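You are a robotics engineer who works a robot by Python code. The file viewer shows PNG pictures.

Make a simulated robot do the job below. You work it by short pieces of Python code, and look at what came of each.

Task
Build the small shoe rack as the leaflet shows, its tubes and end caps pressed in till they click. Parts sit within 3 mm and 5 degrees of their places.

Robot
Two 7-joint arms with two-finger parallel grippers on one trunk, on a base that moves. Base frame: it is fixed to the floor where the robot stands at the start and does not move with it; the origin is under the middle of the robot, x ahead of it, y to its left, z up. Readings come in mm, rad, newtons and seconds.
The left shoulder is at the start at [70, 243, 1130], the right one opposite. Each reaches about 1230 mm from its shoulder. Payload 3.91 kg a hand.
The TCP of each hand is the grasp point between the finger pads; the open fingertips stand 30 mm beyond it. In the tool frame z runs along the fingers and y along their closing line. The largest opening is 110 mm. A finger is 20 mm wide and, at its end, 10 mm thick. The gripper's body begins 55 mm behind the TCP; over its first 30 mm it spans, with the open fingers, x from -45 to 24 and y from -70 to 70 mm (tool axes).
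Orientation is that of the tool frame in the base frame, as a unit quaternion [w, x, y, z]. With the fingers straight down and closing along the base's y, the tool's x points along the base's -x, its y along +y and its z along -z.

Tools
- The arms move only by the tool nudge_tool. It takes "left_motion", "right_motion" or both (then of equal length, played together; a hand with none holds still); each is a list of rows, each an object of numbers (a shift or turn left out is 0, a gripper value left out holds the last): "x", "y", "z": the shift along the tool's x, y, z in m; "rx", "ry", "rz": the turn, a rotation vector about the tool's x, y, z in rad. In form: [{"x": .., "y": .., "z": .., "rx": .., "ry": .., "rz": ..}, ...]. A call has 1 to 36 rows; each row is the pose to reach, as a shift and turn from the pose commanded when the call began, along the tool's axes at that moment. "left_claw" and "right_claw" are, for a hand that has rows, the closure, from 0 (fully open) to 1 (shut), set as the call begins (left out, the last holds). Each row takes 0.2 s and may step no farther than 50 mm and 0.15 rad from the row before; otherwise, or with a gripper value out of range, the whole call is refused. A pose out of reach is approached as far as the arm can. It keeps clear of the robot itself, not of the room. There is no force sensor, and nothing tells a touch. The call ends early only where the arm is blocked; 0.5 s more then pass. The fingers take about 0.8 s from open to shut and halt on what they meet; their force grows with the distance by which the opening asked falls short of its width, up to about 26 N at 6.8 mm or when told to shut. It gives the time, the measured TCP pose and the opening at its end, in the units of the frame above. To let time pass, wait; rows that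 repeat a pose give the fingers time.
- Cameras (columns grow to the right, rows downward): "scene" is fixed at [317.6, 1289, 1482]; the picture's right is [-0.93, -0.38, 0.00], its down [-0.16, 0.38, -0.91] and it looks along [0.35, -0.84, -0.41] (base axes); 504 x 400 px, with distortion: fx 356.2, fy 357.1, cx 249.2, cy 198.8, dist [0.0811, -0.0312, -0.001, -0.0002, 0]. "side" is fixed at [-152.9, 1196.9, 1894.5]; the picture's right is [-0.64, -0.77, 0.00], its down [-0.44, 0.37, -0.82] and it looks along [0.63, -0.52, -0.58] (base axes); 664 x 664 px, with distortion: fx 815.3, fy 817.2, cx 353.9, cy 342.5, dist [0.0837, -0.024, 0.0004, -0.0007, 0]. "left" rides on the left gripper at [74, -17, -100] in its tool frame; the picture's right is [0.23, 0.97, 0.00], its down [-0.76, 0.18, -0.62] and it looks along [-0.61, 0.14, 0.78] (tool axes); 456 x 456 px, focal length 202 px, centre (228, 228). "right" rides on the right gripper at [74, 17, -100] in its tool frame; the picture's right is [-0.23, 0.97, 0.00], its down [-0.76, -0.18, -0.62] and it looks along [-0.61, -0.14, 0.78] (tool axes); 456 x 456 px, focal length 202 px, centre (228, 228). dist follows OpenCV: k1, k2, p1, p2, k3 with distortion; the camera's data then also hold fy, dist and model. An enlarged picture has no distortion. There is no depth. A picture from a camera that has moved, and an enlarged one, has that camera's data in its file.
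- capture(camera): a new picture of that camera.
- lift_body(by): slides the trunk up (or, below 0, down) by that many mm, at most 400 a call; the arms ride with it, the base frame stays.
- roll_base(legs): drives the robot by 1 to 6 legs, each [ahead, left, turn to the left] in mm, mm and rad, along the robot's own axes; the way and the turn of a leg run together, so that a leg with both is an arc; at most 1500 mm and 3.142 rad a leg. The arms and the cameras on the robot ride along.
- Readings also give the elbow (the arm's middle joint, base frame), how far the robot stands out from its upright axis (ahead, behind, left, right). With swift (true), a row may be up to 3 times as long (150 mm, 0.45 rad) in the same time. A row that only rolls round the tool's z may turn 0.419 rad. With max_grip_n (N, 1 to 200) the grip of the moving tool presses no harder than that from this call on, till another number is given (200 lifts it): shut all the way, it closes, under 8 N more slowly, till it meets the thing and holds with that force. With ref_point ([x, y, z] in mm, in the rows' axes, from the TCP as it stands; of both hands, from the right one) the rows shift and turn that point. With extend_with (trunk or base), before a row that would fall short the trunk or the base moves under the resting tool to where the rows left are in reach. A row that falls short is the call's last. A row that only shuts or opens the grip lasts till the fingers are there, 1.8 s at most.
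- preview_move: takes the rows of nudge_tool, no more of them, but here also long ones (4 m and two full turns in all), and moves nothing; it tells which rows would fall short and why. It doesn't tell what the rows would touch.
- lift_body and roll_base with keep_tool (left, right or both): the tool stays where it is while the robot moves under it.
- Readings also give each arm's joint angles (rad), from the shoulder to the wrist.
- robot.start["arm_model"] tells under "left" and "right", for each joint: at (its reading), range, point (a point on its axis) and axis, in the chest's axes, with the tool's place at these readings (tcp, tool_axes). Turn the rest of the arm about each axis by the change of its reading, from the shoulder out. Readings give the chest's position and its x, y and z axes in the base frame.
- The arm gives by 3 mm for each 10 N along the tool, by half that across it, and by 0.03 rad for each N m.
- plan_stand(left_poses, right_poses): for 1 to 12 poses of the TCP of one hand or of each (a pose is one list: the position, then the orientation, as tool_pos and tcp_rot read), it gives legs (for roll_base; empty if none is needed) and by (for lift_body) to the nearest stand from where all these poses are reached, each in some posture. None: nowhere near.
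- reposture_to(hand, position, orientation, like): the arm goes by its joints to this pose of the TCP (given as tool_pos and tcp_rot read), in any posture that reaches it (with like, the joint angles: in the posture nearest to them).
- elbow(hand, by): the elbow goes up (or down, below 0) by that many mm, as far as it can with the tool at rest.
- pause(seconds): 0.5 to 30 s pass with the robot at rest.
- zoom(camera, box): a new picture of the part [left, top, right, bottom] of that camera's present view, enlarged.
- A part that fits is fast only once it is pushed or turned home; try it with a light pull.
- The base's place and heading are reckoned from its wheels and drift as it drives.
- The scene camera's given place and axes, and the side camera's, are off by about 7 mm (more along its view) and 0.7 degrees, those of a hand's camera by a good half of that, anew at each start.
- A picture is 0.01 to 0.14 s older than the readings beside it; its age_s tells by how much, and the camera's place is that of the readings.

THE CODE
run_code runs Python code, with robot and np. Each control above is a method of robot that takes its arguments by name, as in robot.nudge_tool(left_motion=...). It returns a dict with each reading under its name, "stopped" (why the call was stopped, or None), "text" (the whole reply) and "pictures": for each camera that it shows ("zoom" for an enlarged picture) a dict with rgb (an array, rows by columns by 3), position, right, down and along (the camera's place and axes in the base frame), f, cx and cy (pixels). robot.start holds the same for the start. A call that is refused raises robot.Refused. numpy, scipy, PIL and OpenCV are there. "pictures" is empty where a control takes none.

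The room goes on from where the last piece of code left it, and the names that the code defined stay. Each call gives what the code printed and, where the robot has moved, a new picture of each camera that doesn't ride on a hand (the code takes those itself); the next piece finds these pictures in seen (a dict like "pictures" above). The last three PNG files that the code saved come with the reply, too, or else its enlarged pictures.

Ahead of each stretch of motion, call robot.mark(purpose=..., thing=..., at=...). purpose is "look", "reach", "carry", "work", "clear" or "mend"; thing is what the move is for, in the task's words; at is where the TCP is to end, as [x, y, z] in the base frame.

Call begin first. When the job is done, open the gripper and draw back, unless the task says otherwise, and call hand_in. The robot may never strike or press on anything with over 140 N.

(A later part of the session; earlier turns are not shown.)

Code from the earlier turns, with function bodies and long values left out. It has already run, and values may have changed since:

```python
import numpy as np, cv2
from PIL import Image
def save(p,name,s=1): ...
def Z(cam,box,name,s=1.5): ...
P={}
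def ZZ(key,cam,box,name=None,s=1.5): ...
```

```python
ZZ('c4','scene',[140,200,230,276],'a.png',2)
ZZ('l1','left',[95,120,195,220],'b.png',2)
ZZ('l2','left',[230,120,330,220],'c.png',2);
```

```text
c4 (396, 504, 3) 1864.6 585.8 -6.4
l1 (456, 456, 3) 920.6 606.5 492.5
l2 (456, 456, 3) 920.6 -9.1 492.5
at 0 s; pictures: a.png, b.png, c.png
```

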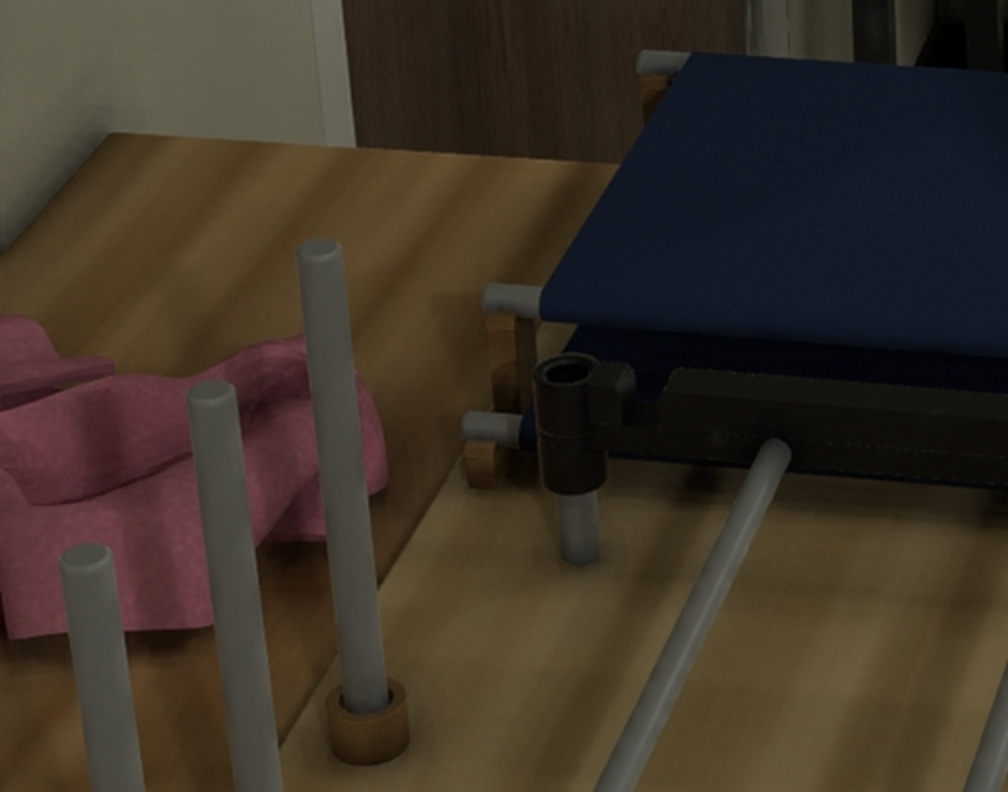

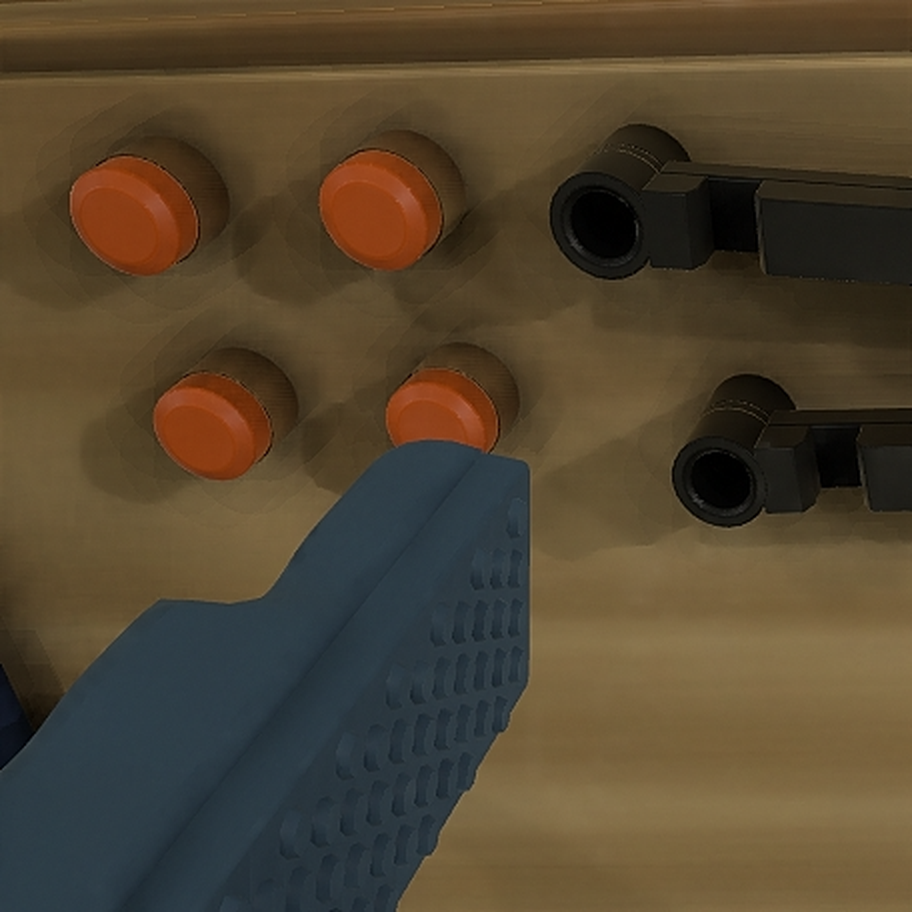

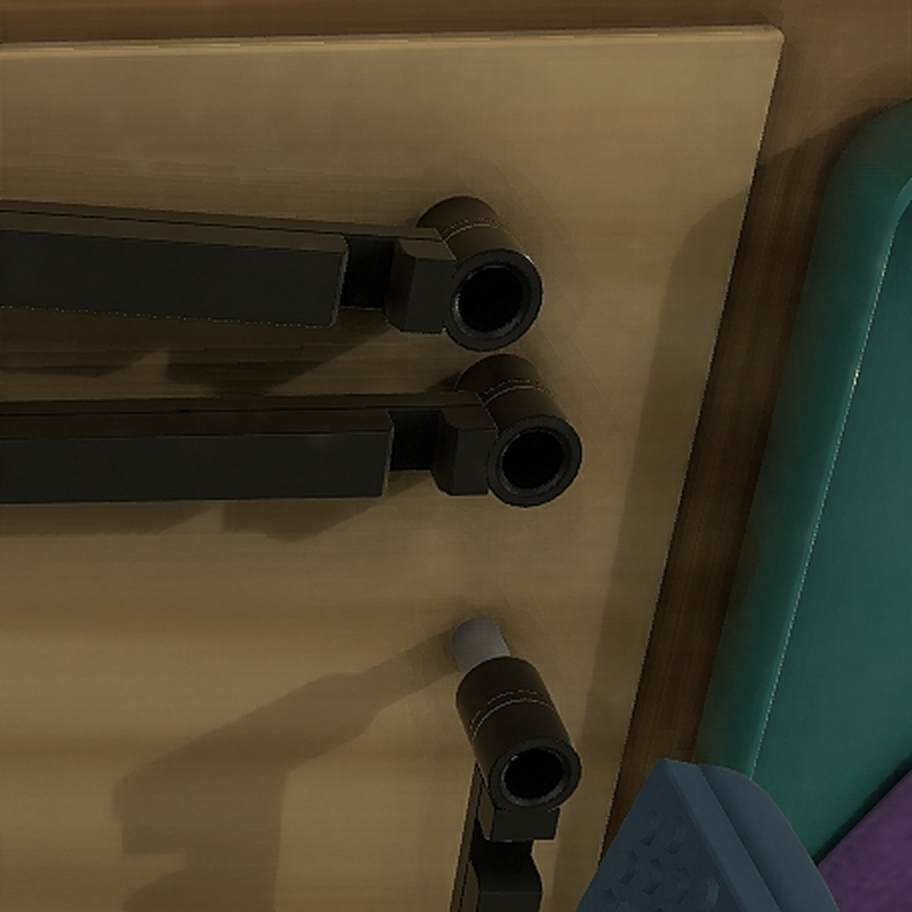

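```python
ZZ('r1','right',[330,0,456,126],'a.png',2)
ZZ('r2','right',[346,150,456,260],'b.png',2)
ZZ('r3','right',[190,0,350,160],'c.png',2);
```

```text
r1 (456, 456, 3) 730.7 -369.1 825.1
r2 (456, 456, 3) 837.0 -489.2 323.3
r3 (456, 456, 3) 575.4 108.3 649.8
at 0 s; pictures: a.png, b.png, c.png
```

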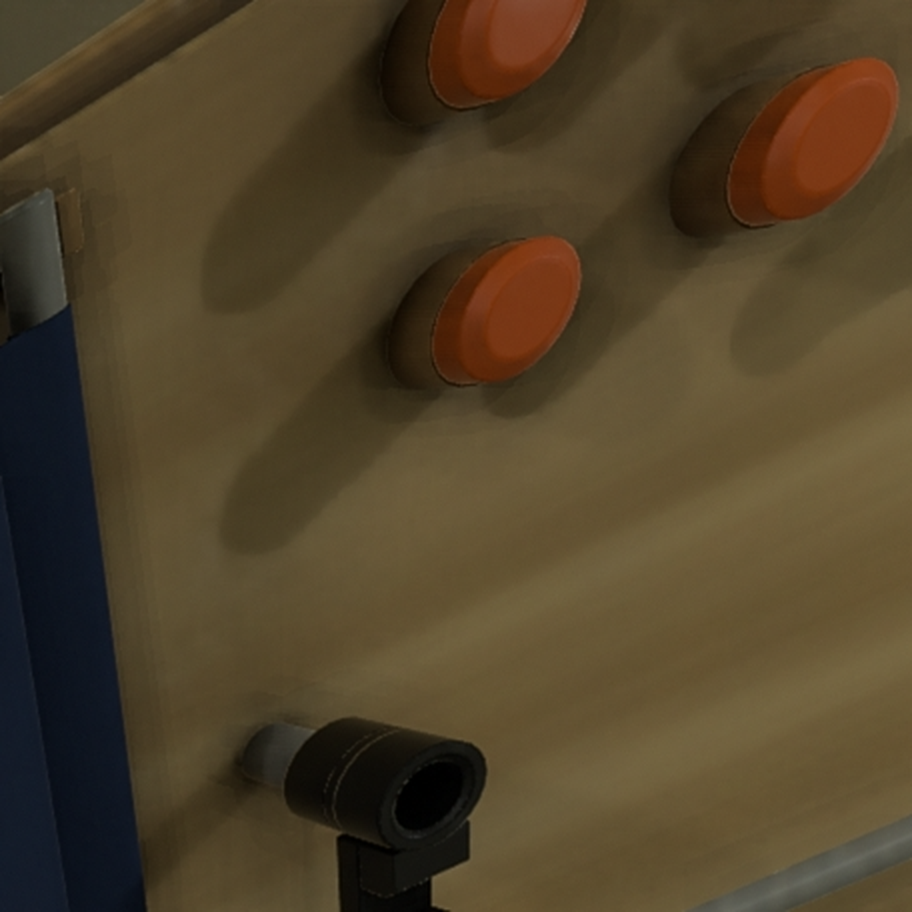

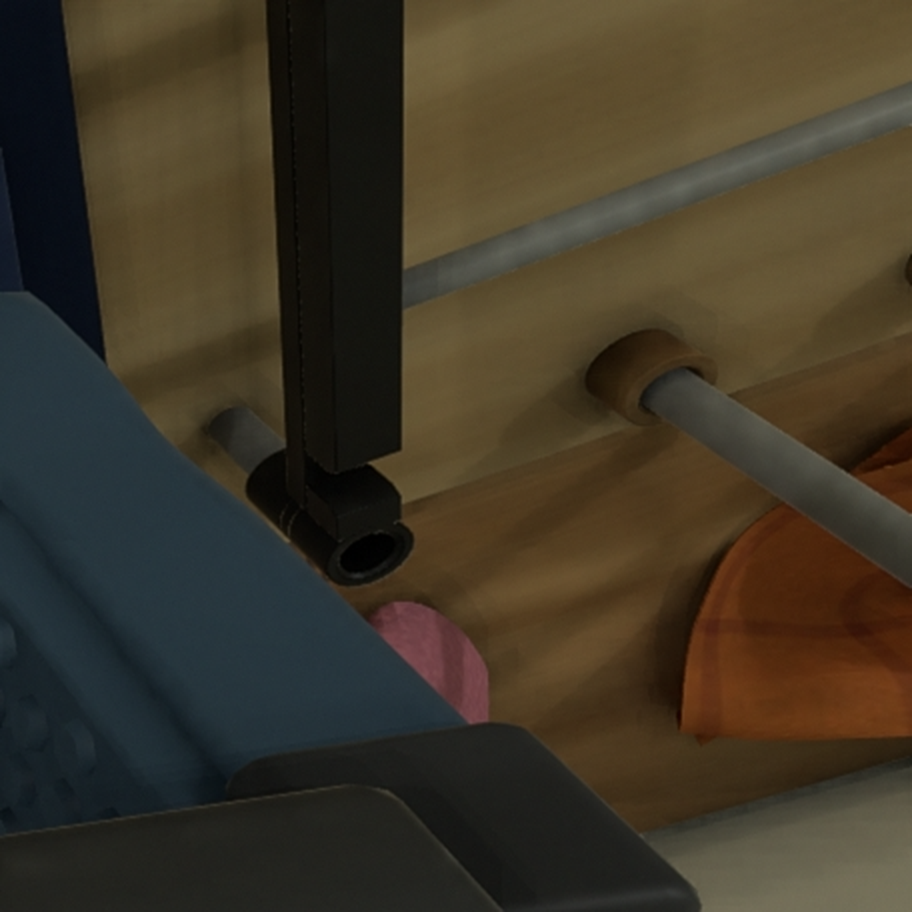

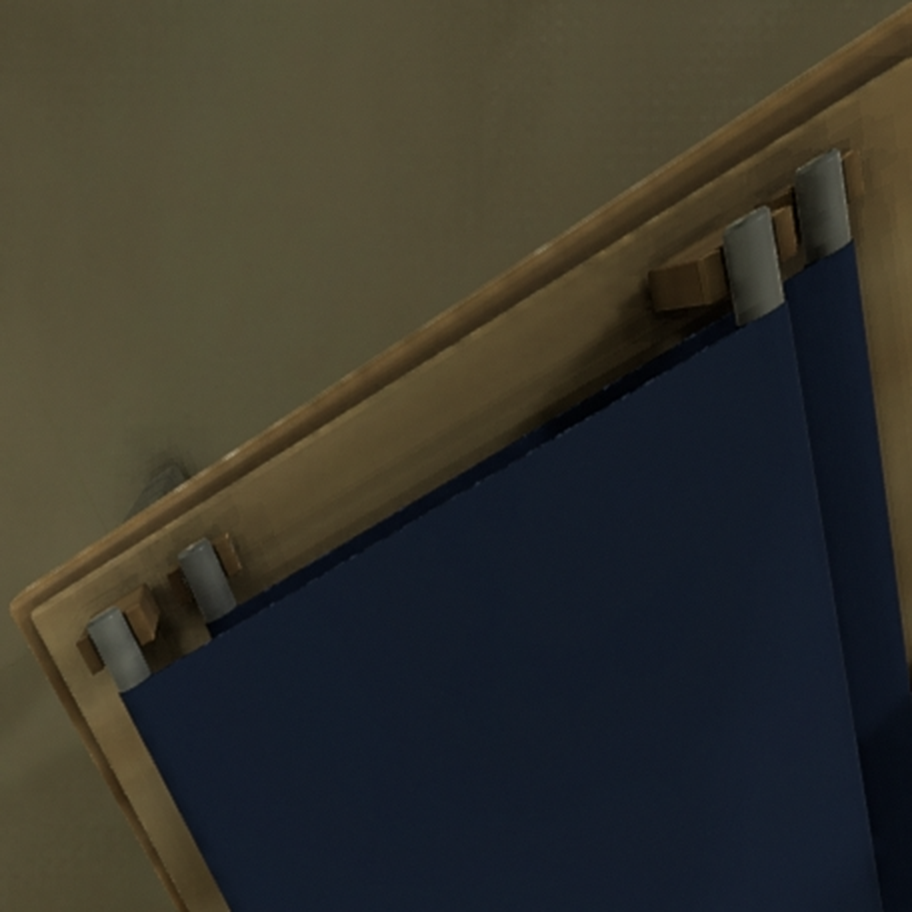

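```python
from scipy.spatial.transform import Rotation as Rot
from scipy.optimize import least_squares
np.set_printoptions(precision=2,suppress=True,linewidth=160)
st=robot.start
print(st['left_tool_pos'],st['left_tcp_rot'],st['right_tool_pos'],st['right_tcp_rot'])
def q2R(q): return Rot.from_quat([q[1],q[2],q[3],q[0]]).as_matrix()
def R2q(R):
    q=Rot.from_matrix(R).as_quat(); return [float(q[3]),float(q[0]),float(q[1]),float(q[2])]
CAM={'s':'side','c':'scene','l':'left','r':'right'}
def camR(p):
    M=np.array([p['right'],p['down'],p['along']]).T
    u,_,vt=np.linalg.svd(M); return u@vt
cal={c:np.zeros(6) for c in CAM.values()}
def campose(key,cal_=None):
    cal_=cal_ or cal; p=P[key]; d=cal_[CAM[key[0]]]; R=camR(p)
    return R@Rot.from_rotvec(d[3:]*1e-3).as_matrix(), np.array(p['position'])+R@d[:3]
def proj(key,X,cal_=None):
    R,t=campose(key,cal_); p=P[key]; Y=(np.atleast_2d(X)-t)@R
    uv=np.c_[p['f']*Y[:,0]/Y[:,2]+p['cx'],p['f']*Y[:,1]/Y[:,2]+p['cy']]
    return uv if np.ndim(X)>1 else uv[0]
def ray(key,uv):
    R,t=campose(key); p=P[key]; d=R@np.array([(uv[0]-p['cx'])/p['f'],(uv[1]-p['cy'])/p['f'],1]); return t,d/np.linalg.norm(d)
SC={'s':1.5,'c':2,'l':2,'r':2}
def px(key,u,v): s=SC[key[0]]; return np.array([u/s,v/s])
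def tri(obs):
    A=np.zeros((3,3));b=np.zeros(3)
    for k,u,v in obs:
        t,d=ray(k,px(k,u,v)); M=np.eye(3)-np.outer(d,d); A+=M;b+=M@t
    return np.linalg.solve(A,b)
def onz(k,u,v,z):
    t,d=ray(k,px(k,u,v)); return t+d*(z-t[2])/d[2]
OBS={
'FNL':[('s2',256,268),('c2',226,371),('l2',533,773)],
'FFL':[('s1',182,751),('c1',303,564)],
'FNR':[('s5',708,441),('c3',321,279),('r1',433,795)],
'FFR':[('s4',800,349),('c4',567,371),('r2',370,552)],
'AL':[('s2',575,550),('c2',553,509),('l2',534,460)],
'AR':[('s3',172,518),('c3',483,715),('l1',720,481)],
'BL':[('s2',797,594),('c2',744,475),('l2',494,300)],
'BR':[('s3',461,601),('c3',699,704),('l1',603,225)],
'K1':[('s3',530,222),('c3',540,494),('l1',208,434),('r1',530,308)],
'K2':[('s3',734,318),('c3',703,508),('l1',124,222)],
'K3':[('s3',389,376),('c3',528,604),('r1',842,138)],
'K4':[('s3',597,477),('c3',698,619),('l1',374,218)],
'T1':[('s1',237,113),('c1',250,140),('s6',60,560)],
'T2':[('s6',357,342),('c4',87,556)],
'T3':[('s6',632,140),('s4',95,365),('c4',211,392)],
'T4':[('s4',352,176),('c4',320,250)],
}
for n,o in OBS.items(): print(n,tri(o))
ZZ('l3','left',[120,150,200,230],'a.png',2)
ZZ('l4','left',[275,185,355,265],'b.png',2)
ZZ('s7','side',[500,190,611,301],'c.png');
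```

```text
[451.1, 586.3, 1149.7] [-0.001, 0.0, 1.0, -0.001] [634.8, 90.6, 1155.0] [-0.001, 0.001, 1.0, -0.001]
FNL [567.06 746.32 885.66]
FFL [783.91 813.52 899.73]
FNR [666.39 348.48 884.9 ]
FFR [896.9  405.52 884.8 ]
AL [505.51 727.02 855.32]
AR [558.96 502.15 863.95]
BL [473.91 704.14 855.42]
BR [508.67 474.94 863.31]
K1 [587.73 375.66 841.77]
K2 [532.6  377.45 857.73]
K3 [573.71 425.71 841.43]
K4 [521.04 426.51 854.78]
T1 [830.26 761.44 996.91]
T2 [847.02 686.3  997.04]
T3 [866.48 611.24 999.11]
T4 [883.18 536.16 998.65]
l3 (456, 456, 3) 1150.8 615.6 444.6
l4 (456, 456, 3) 1150.8 -267.9 245.1
s7 (664, 664, 3) 4907.9 -874.0 911.2
at 0 s; pictures: a.png, b.png, c.png
```

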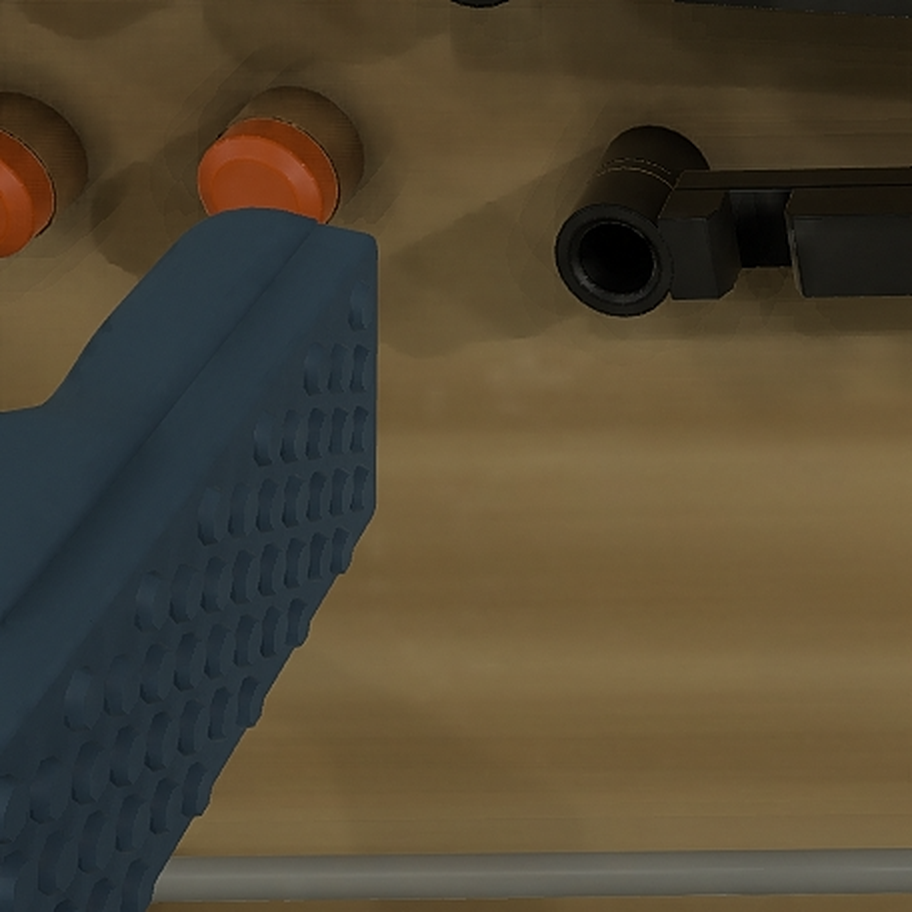

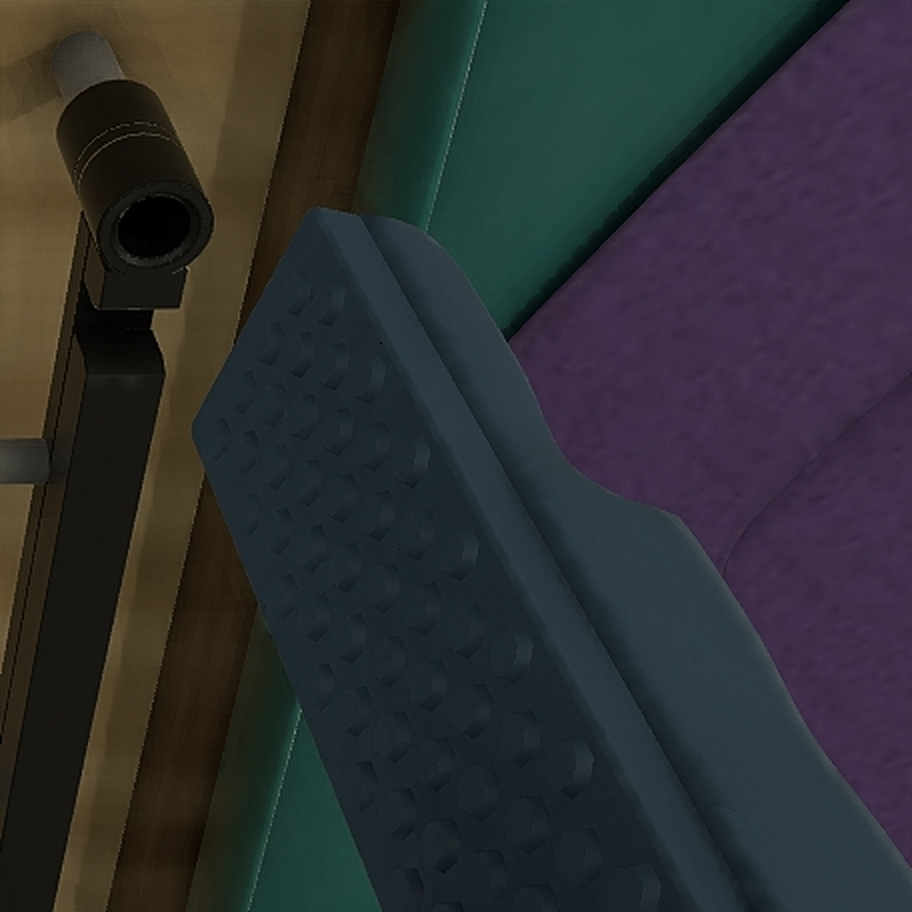

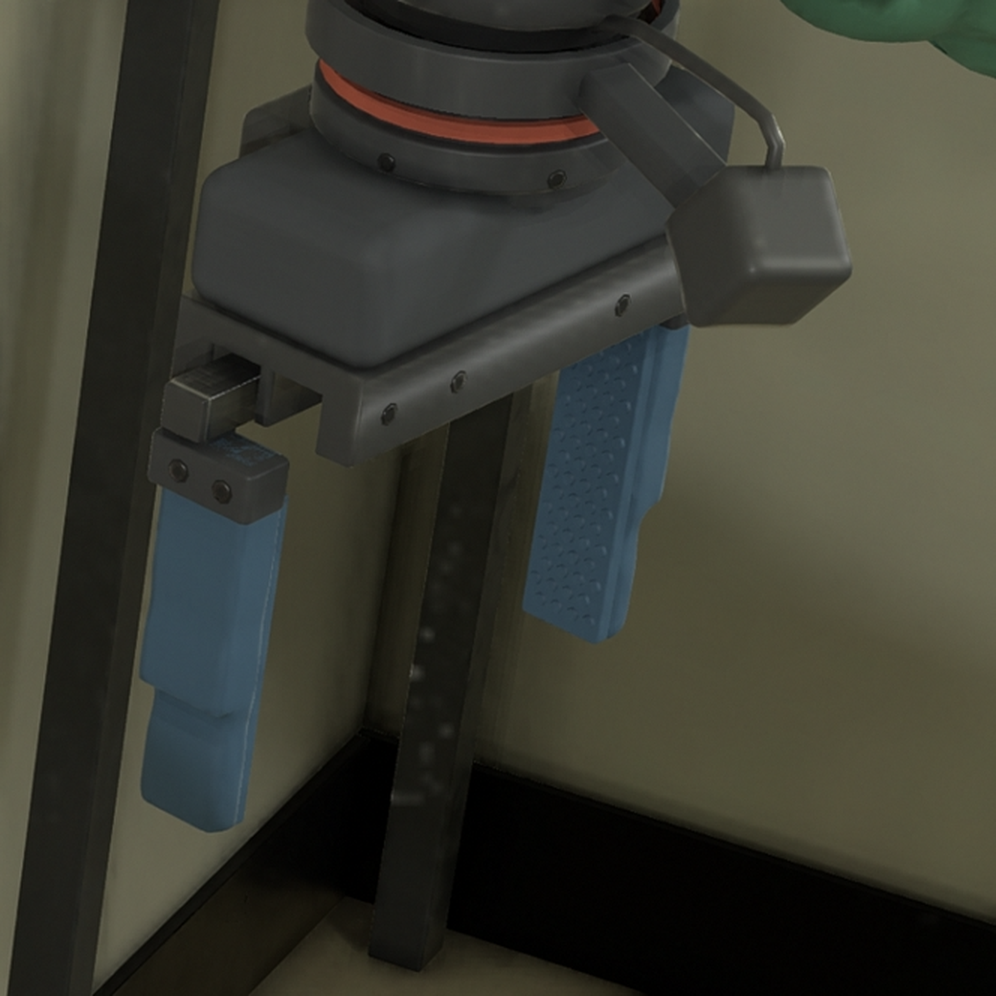

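```python
ZZ('r4','right',[110,170,190,250],'a.png',2)
ZZ('r5','right',[280,150,360,230],'b.png',2)
ZZ('c5','scene',[265,160,365,240],'c.png',2);
ZZ('r6','right',[50,240,170,360]);ZZ('r7','right',[280,220,400,340]);ZZ('l5','left',[70,210,190,330]);ZZ('l6','left',[280,240,400,360]);ZZ('c6','scene',[260,95,345,162]);
```

```text
r4 (456, 456, 3) 1150.8 672.6 330.6
r5 (456, 456, 3) 1150.8 -296.4 444.6
c5 (396, 504, 3) 1767.5 -72.5 191.7
r6 (456, 456, 3) 767.2 676.4 -45.6
r7 (456, 456, 3) 767.2 -197.6 30.4
l5 (456, 456, 3) 767.2 600.4 68.4
l6 (456, 456, 3) 767.2 -197.6 -45.6
c6 (396, 504, 3) 2122.7 -63.7 612.5
at 0 s; pictures: a.png, b.png, c.png
```

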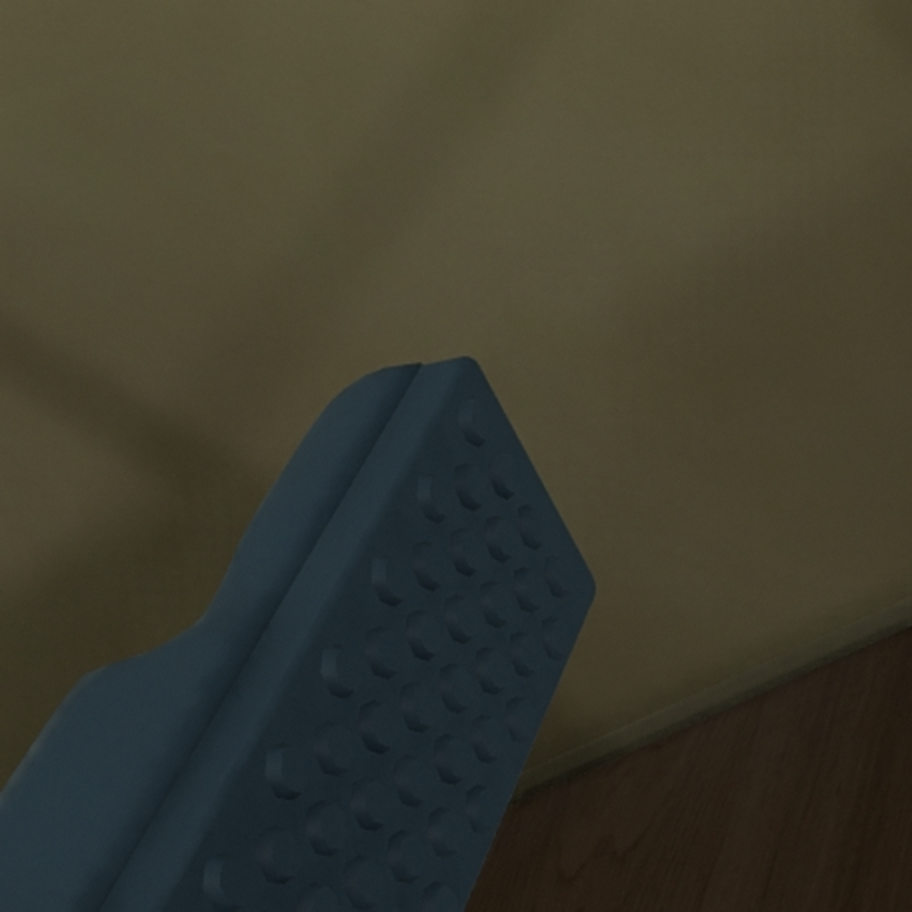

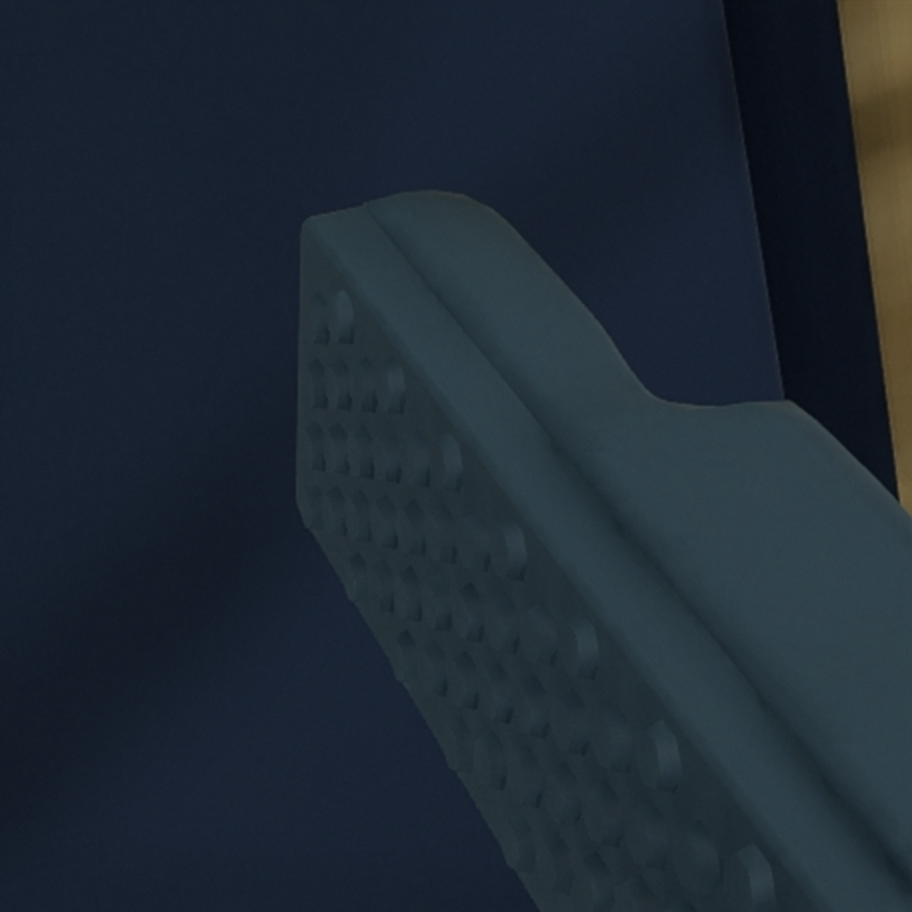

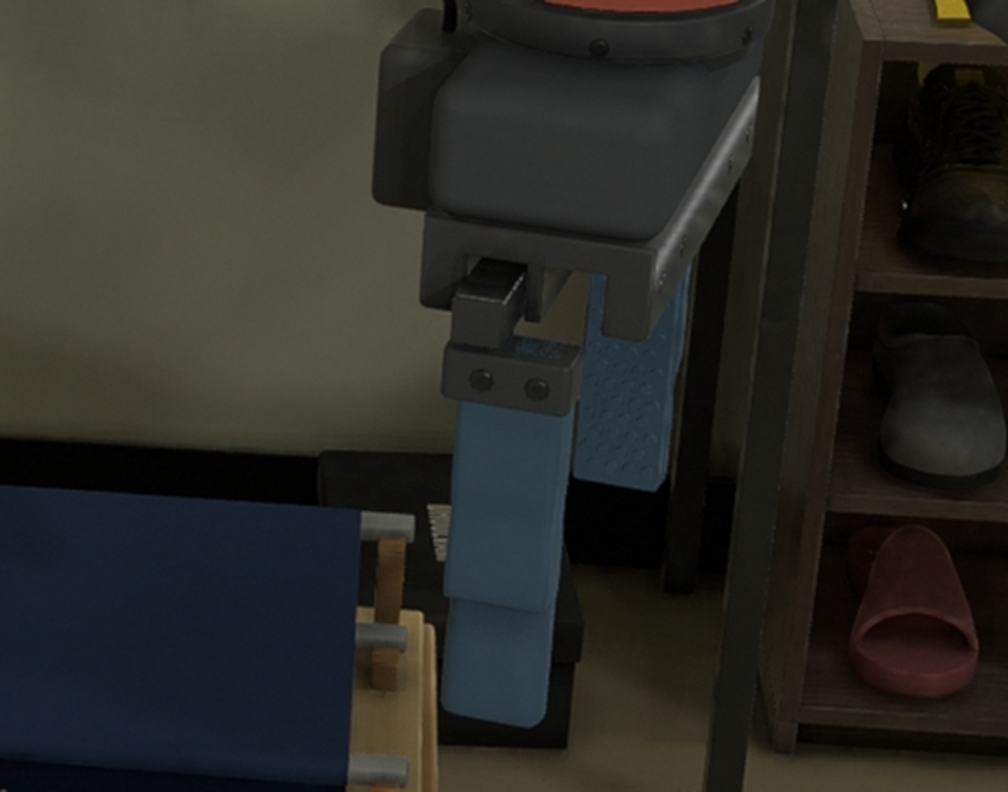

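```python
def bright(im,g=0.6): return (255*(im/255.)**g).astype(np.uint8)
def sv(key,name,g=1.0):
    s=SC[key[0]]; im=Image.fromarray(bright(P[key]['rgb'],g)); im.resize((int(im.width*s),int(im.height*s)),Image.LANCZOS).save(name)
Image.fromarray(np.vstack([np.hstack([bright(P[k]['rgb']) for k in ('r6','r7')]),np.hstack([bright(P[k]['rgb']) for k in ('l5','l6')])])).save('a.png')
sv('c6','b.png',0.7)
```

```text
at 0 s; pictures: a.png, b.png
```

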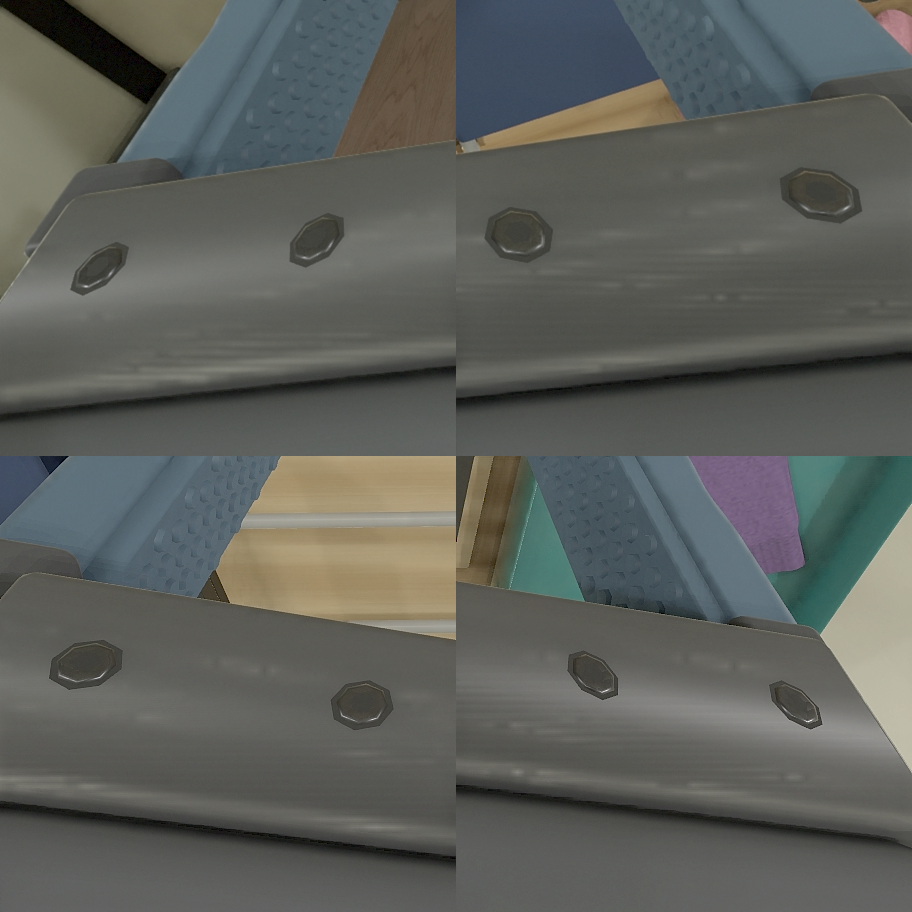

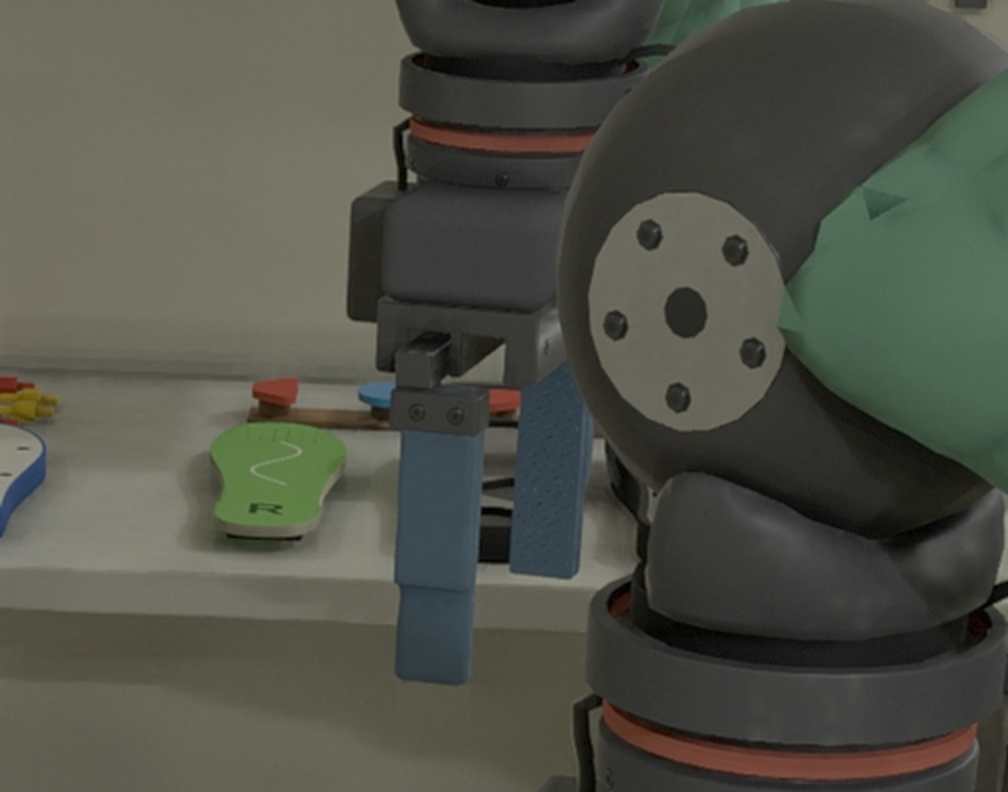

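```python
def T_of(r,h): return q2R(r[h+'_tcp_rot']),np.array(r[h+'_tool_pos'],float)
STOP={0:{h:T_of(st,h) for h in('left','right')}}   # tool poses per stop
PSTOP={k:0 for k in P}
# tool points: (hand, name, key, u, v)
TOBS=[('left','c+-','l3',375,235),('left','c--','l3',377,512),('left','c++','l4',318,207),('left','c-+','l4',192,430),
('right','c+-','r4',472,355),('right','c--','r4',597,589),('right','c++','r5',302,217),('right','c-+','r5',296,503),
('left','c--','s5',884,439),('left','c+-','s5',966,498),('right','c--','s7',523,609),('right','c+-','s7',597,643),
('left','c--','c5',573,480),('left','c+-','c5',658,492),('right','c--','c6',509,572),('right','c+-','c6',574,578),
('right','s-1','r6',198,536),('right','s-2','r6',634,480),('right','s+2','r7',126,470),('right','s+1','r7',728,390),
('left','s-1','l5',172,416),('left','s-2','l5',724,498),('left','s+2','l6',274,438),('left','s+1','l6',680,498),
('left','s+1','s5',574,351),('left','s+2','s5',680,291),('right','s+1','s7',389,414),('right','s+2','s7',459,381),('right','s-2','s7',622,305),
('left','m-','s5',309,406),('left','m+','s5',358,444),('right','m-','s7',178,469),('right','m+','s7',222,491),
('left','m-','c5',481,380),('left','m+','c5',537,388),('right','m-','c6',417,411),('right','m+','c6',456,415)]
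def toolpt(n,g):
    sg=lambda c:1 if c=='+' else -1
    if n[0]=='c': return np.array([sg(n[1])*g[0],sg(n[2])*g[1],g[2]])
    if n[0]=='s': return np.array([g[3],sg(n[1])*g[3+int(n[2])],g[6]])
    if n[0]=='m': return np.array([sg(n[1])*g[7],g[8],g[9]])
g0=np.array([10,55,30,24,48,28,-50,6,72,-40.]); gs=np.array([.4,.4,.5,5,20,20,20,3,10,20])
GROUPS=[['FNL','FFL','FNR','FFR'],['AL','AR','BL','BR'],['K1','K2','K3','K4'],['T1','T2','T3','T4']]
X={n:tri(o) for n,o in OBS.items()}
G=g0.copy(); DS={}
def bundle(verbose=True):
    global G
    names=list(OBS); cams=list(cal)
    for n in names:
        if n not in X: X[n]=tri(OBS[n])
    used=set()
    for n in names:
        for k,u,v in OBS[n]:
            if k[0] in 'lr': used.add((PSTOP[k],CAM[k[0]]))
    for h,n,k,u,v in TOBS: used.add((PSTOP[k],h))
    used=sorted(used)
    x0=np.concatenate([cal[c] for c in cams]+[G]+[X[n] for n in names]+[DS.get(s,np.zeros(6)) for s in used])
    def unpack(x):
        c={cm:x[6*i:6*i+6] for i,cm in enumerate(cams)}; g=x[24:34]
        Xs={n:x[34+3*i:37+3*i] for i,n in enumerate(names)}; o=34+3*len(names)
        ds={s:x[o+6*i:o+6*i+6] for i,s in enumerate(used)}
        return c,g,Xs,ds
    def res(x,rep=False):
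        c,g,Xs,ds=unpack(x); r=[]; cp={}
        dR={s:Rot.from_rotvec(d[3:]*1e-3).as_matrix() for s,d in ds.items()}
        def mv(s,Y): t=STOP[s[0]][s[1]][1]; return t+ds[s][:3]+dR[s]@(Y-t)
        def pr(k,Y):
            if k not in cp:
                R,t=campose(k,c)
                if k[0] in 'lr':
                    s=(PSTOP[k],CAM[k[0]]); R=dR[s]@R; t=mv(s,t)
                cp[k]=(R,t)
            R,t=cp[k]; p=P[k]; y=(Y-t)@R
            return np.array([p['f']*y[0]/y[2]+p['cx'],p['f']*y[1]/y[2]+p['cy']]),y[2]/p['f']
        for n in names:
            for k,u,v in OBS[n]:
                uv,s=pr(k,Xs[n]); e=uv-px(k,u,v); r+=list(e/1.0)
                if rep and np.abs(e).max()>1.5: print(n,k,e,e*s)
        for h,n,k,u,v in TOBS:
            s_=(PSTOP[k],h); R,t=STOP[s_[0]][h]
            uv,s=pr(k,mv(s_,t+R@toolpt(n,g))); e=uv-px(k,u,v); r+=list(e/1.5)
            if rep and np.abs(e).max()>1.5: print(h,n,k,e,e*s)
        for cm in cams:
            r+=list(c[cm]/(np.array([5,5,8,8,8,8]) if cm in('side','scene') else np.array([3,3,4,5,5,5])))
        r+=list((g-g0)/gs)
        for s in used: r+=list(ds[s]/np.array([.4,.4,.4,1.5,1.5,1.5]))
        for gr in GROUPS:
            z=np.array([Xs[n][2] for n in gr]); r+=list((z-z.mean())/0.2)
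        return np.array(r)
    s=least_squares(res,x0,loss='soft_l1',f_scale=2)
    c,g,Xs,ds=unpack(s.x); cal.update(c); G=g; X.update(Xs); DS.update(ds)
    if verbose:
        res(s.x,True); print('cost',s.cost,len(s.fun)-len(s.x))
        C=np.linalg.inv(s.jac.T@s.jac); sd=np.sqrt(np.diag(C))
        for i,cm in enumerate(cams): print(cm,cal[cm],sd[6*i:6*i+6])
        print('G',G)
        for i,n in enumerate(names): print(n,X[n],sd[34+3*i:37+3*i])
        for s_ in used: print(s_,DS[s_])
bundle()
d=lambda a,b:np.linalg.norm(X[a]-X[b])
print(d('FNL','FFL'),d('FNR','FFR'),d('AL','AR'),d('BL','BR'),d('FNL','FNR'),d('FFL','FFR'),d('FNL','FFR'),d('FFL','FNR'))
```

```text
left c++ l4 [-1.54 -1.07] [-0.21 -0.14]
left c-- c5 [ 0.45 -2.05] [ 0.21 -0.97]
cost 23.105772555454507 134
side [-1.01  2.63  0.06 -1.52 -0.74  0.09] [1.78 1.92 2.59 1.49 1.39 1.37]
scene [ -1.52  -3.74   2.66  -4.75 -16.31  -8.22] [1.45 1.27 2.17 1.16 1.38 1.73]
left [ 0.31 -1.46 -3.46 -1.46 -4.55 -4.03] [0.18 0.43 0.71 2.06 1.27 1.05]
right [-0.72 -1.49  1.08 -8.18  2.1  -3.37] [0.18 0.43 0.7  2.13 1.31 1.11]
G [  9.73  55.91  30.    23.44  45.97  25.21 -64.2    5.52  71.25 -48.81]
FNL [573.69 747.64 878.27] [0.75 0.89 0.99]
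FFL [805.38 808.09 878.24] [1.24 1.14 1.  ]
FNR [674.86 350.88 878.3 ] [0.75 0.63 0.96]
FFR [907.22 410.32 878.21] [1.15 0.81 1.  ]
AL [511.08 727.46 847.75] [0.78 0.85 1.04]
AR [571.32 494.98 847.73] [0.77 0.65 1.04]
BL [479.32 704.   847.79] [0.75 0.8  1.04]
BR [519.61 467.03 847.72] [0.71 0.63 1.04]
K1 [594.3  374.17 835.53] [0.79 0.64 0.95]
K2 [547.8  361.74 835.56] [0.77 0.7  0.97]
K3 [580.68 427.16 835.58] [0.8  0.69 0.95]
K4 [534.1  414.85 835.57] [0.76 0.67 0.97]
T1 [851.51 755.82 977.33] [1.28 1.1  1.23]
T2 [871.63 678.23 977.35] [1.29 1.08 1.23]
T3 [891.61 601.11 977.33] [1.27 1.02 1.23]
T4 [911.7  523.43 977.33] [1.31 1.07 1.23]
(0, 'left') [ 0.06 -0.04 -0.21  0.4  -0.67 -0.39]
(0, 'right') [-0.07  0.04  0.2   0.36  0.04  0.48]
239.44793857483697 239.84168944110178 240.16229076391926 240.3736238755233 409.44888276768955 410.60340792691323 474.3734606842527 475.469475915948
at 0 s; pictures: none, as the robot has not moved
```

```python
yaw=np.arctan2(*((X['FFL']-X['FNL']+X['FFR']-X['FNR'])[[1,0]])); print(np.degrees(yaw))
v_=(X['FNL']-X['FNR']+X['FFL']-X['FFR']); print(np.degrees(np.arctan2(-v_[0],v_[1])))
yaw=np.radians(14.42)
U=np.array([np.cos(yaw),np.sin(yaw),0]);V=np.array([-np.sin(yaw),np.cos(yaw),0]);W=np.array([0,0,1.])
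C0=np.mean([X[n] for n in GROUPS[0]],0);C0[2]=0
def uvw(p): q=np.asarray(p)-C0; return np.array([q@U,q@V,q[2]])
def xyz(u,v,z): return C0+u*U+v*V+z*W
for n in X: print(n,uvw(X[n]))
for n,o in {'UNL':[('c3',768,243),('r3',747,217)],'UFL':[('s4',822,182),('c4',488,299)],'UNR':[('c5',413,528),('r3',103,617)],
 'DNL':[('c3',761,380),('r3',817,160)],'DNR':[('c3',767,100),('r3',195,547)],'DFL':[('c4',467,425),('s4',746,355)]}.items():
    X_=tri(o); print(n,X_,uvw(X_),[proj(k,X_)*SC[k[0]]-np.array([u,v]) for k,u,v in o])
# notch corners of frame left bar
for n,o in {'bar top corner':[('s2',75,205),('c2',54,376)],}.items():
    X_=tri(o); print(n,X_,uvw(X_))
def circ(c,r,ax=W,n=64):
    ax=np.asarray(ax,float)/np.linalg.norm(ax); a=np.cross(ax,[1,0,0.] if abs(ax[0])<.8 else [0,1.,0]);a/=np.linalg.norm(a);b=np.cross(ax,a)
    t=np.linspace(0,2*np.pi,n+1); return np.asarray(c)+r*(np.outer(np.cos(t),a)+np.outer(np.sin(t),b))
def ov(key,curves,name,g=0.65,crop=None,s=None):
    s=s or SC[key[0]]; im=bright(P[key]['rgb'],g); im=cv2.resize(im,None,fx=s,fy=s,interpolation=cv2.INTER_CUBIC)
    cols=[(0,255,0),(255,0,255),(0,255,255),(255,255,0),(255,80,80)]
    for i,c in enumerate(curves):
        uv=proj(key,np.atleast_2d(c))*s-0.5
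        cv2.polylines(im,[np.round(uv*16).astype(np.int32)],False,cols[i%5],1,cv2.LINE_AA,4)
    if crop: im=im[crop[1]:crop[3],crop[0]:crop[2]]
    if name: Image.fromarray(im).save(name)
    return im
cs=[]
for n in('FNL','AL','BL'):
    cs+=[circ(X[n],13),circ(X[n],8),circ(X[n]-54*W,13)]
cs+=[circ(X['FNL']-84*W,7.5)]
ov('s2',cs,'a.png',crop=[150,150,950,850])
cs=[]
for n in('T1','T2','T3'):
    b=X[n].copy();b[2]=794
    cs+=[circ(X[n],7.5),circ(b,14),circ(b+20*W,14),circ(b+20*W,7.5)]
ov('s1',cs,'b.png')
cs=[]
for n in GROUPS[2]: cs+=[circ(X[n],10),circ(X[n]-4*W,14),circ(X[n]-18*W,14),circ(X[n]-41.5*W,14)]
ov('s3',cs,'c.png',crop=[250,150,850,700]);
```

```text
14.484977116638618
14.33321849141392
FNL [-119.41  204.59  878.27]
FFL [120.03 205.44 878.24]
FNR [-120.23 -204.86  878.3 ]
FFR [ 119.61 -205.17  878.21]
AL [-185.08  200.64  847.75]
AR [-184.63  -39.52  847.73]
BL [-221.68  185.83  847.79]
BR [-241.67  -53.71  847.72]
K1 [-192.45 -162.25  835.53]
K2 [-240.59 -162.7   835.56]
K3 [-192.45 -107.54  835.58]
K4 [-240.63 -107.85  835.57]
T1 [151.7  143.33 977.33]
T2 [151.86  63.17 977.35]
T3 [152.   -16.49 977.33]
T4 [152.12 -96.73 977.33]
UNL [561.71 243.34 858.97] [-256.6  -280.84  858.97] [array([0.58, 0.1 ]), array([0.12, 0.93])]
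UFL [977.94 349.72 857.2 ] [ 173.01 -281.46  857.2 ] [array([-0.2 , -0.48]), array([0.21, 0.29])]
UNR [609.03  61.22 858.69] [-256.12 -469.01  858.69] [array([-0.99, -0.19]), array([-0.58, -1.4 ])]
DNL [554.2  272.04 826.03] [-256.73 -251.17  826.03] [array([-0.07, -0.01]), array([-0.01, -0.11])]
DNR [601.5   90.91 826.47] [-256.02 -438.38  826.47] [array([0.05, 0.01]), array([0.02, 0.06])]
DFL [968.74 380.87 826.24] [ 171.86 -249.    826.24] [array([0.77, 1.09]), array([-0.69, -1.76])]
bar top corner [601.56 766.43 883.54] [-87.74 215.85 883.54]
at 0 s; pictures: a.png, b.png, c.png
```

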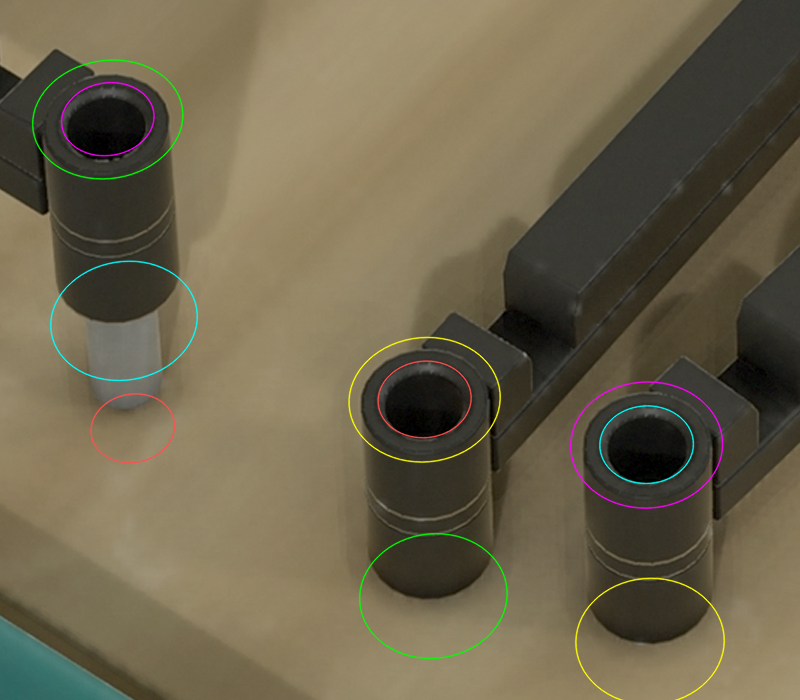

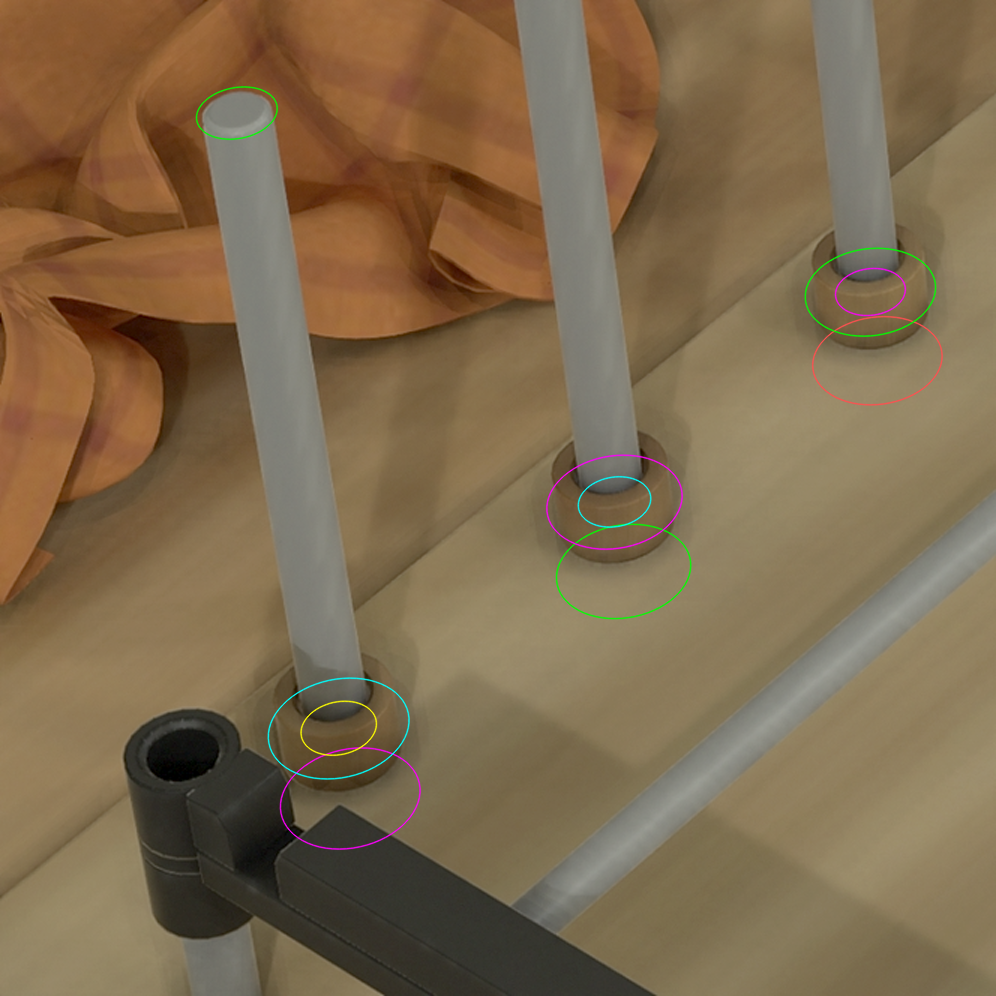

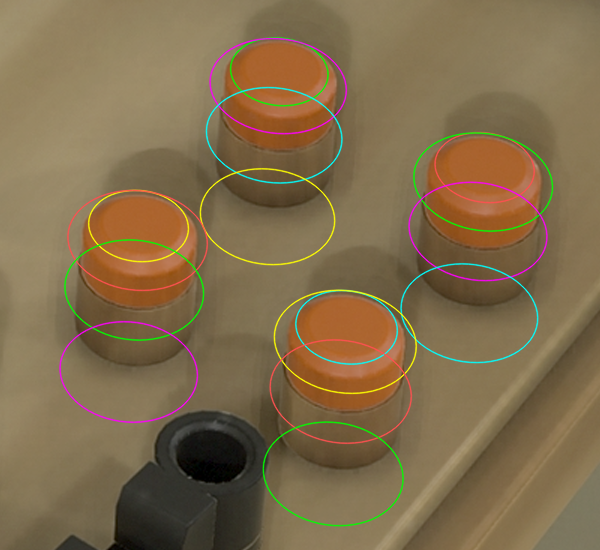

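```python
ZZ('r8','right',[280,15,356,91]);sv('r8','a.png',0.5)
ZZ('l7','left',[15,120,115,220]);sv('l7','b.png',0.5)
ZZ('s8','side',[300,310,411,421]);sv('s8','c.png',0.55)
```

```text
r8 (456, 456, 3) 1211.4 -312.0 1278.0
l7 (456, 456, 3) 920.6 971.3 492.5
s8 (664, 664, 3) 4881.8 322.3 194.8
at 0 s; pictures: a.png, b.png, c.png
```

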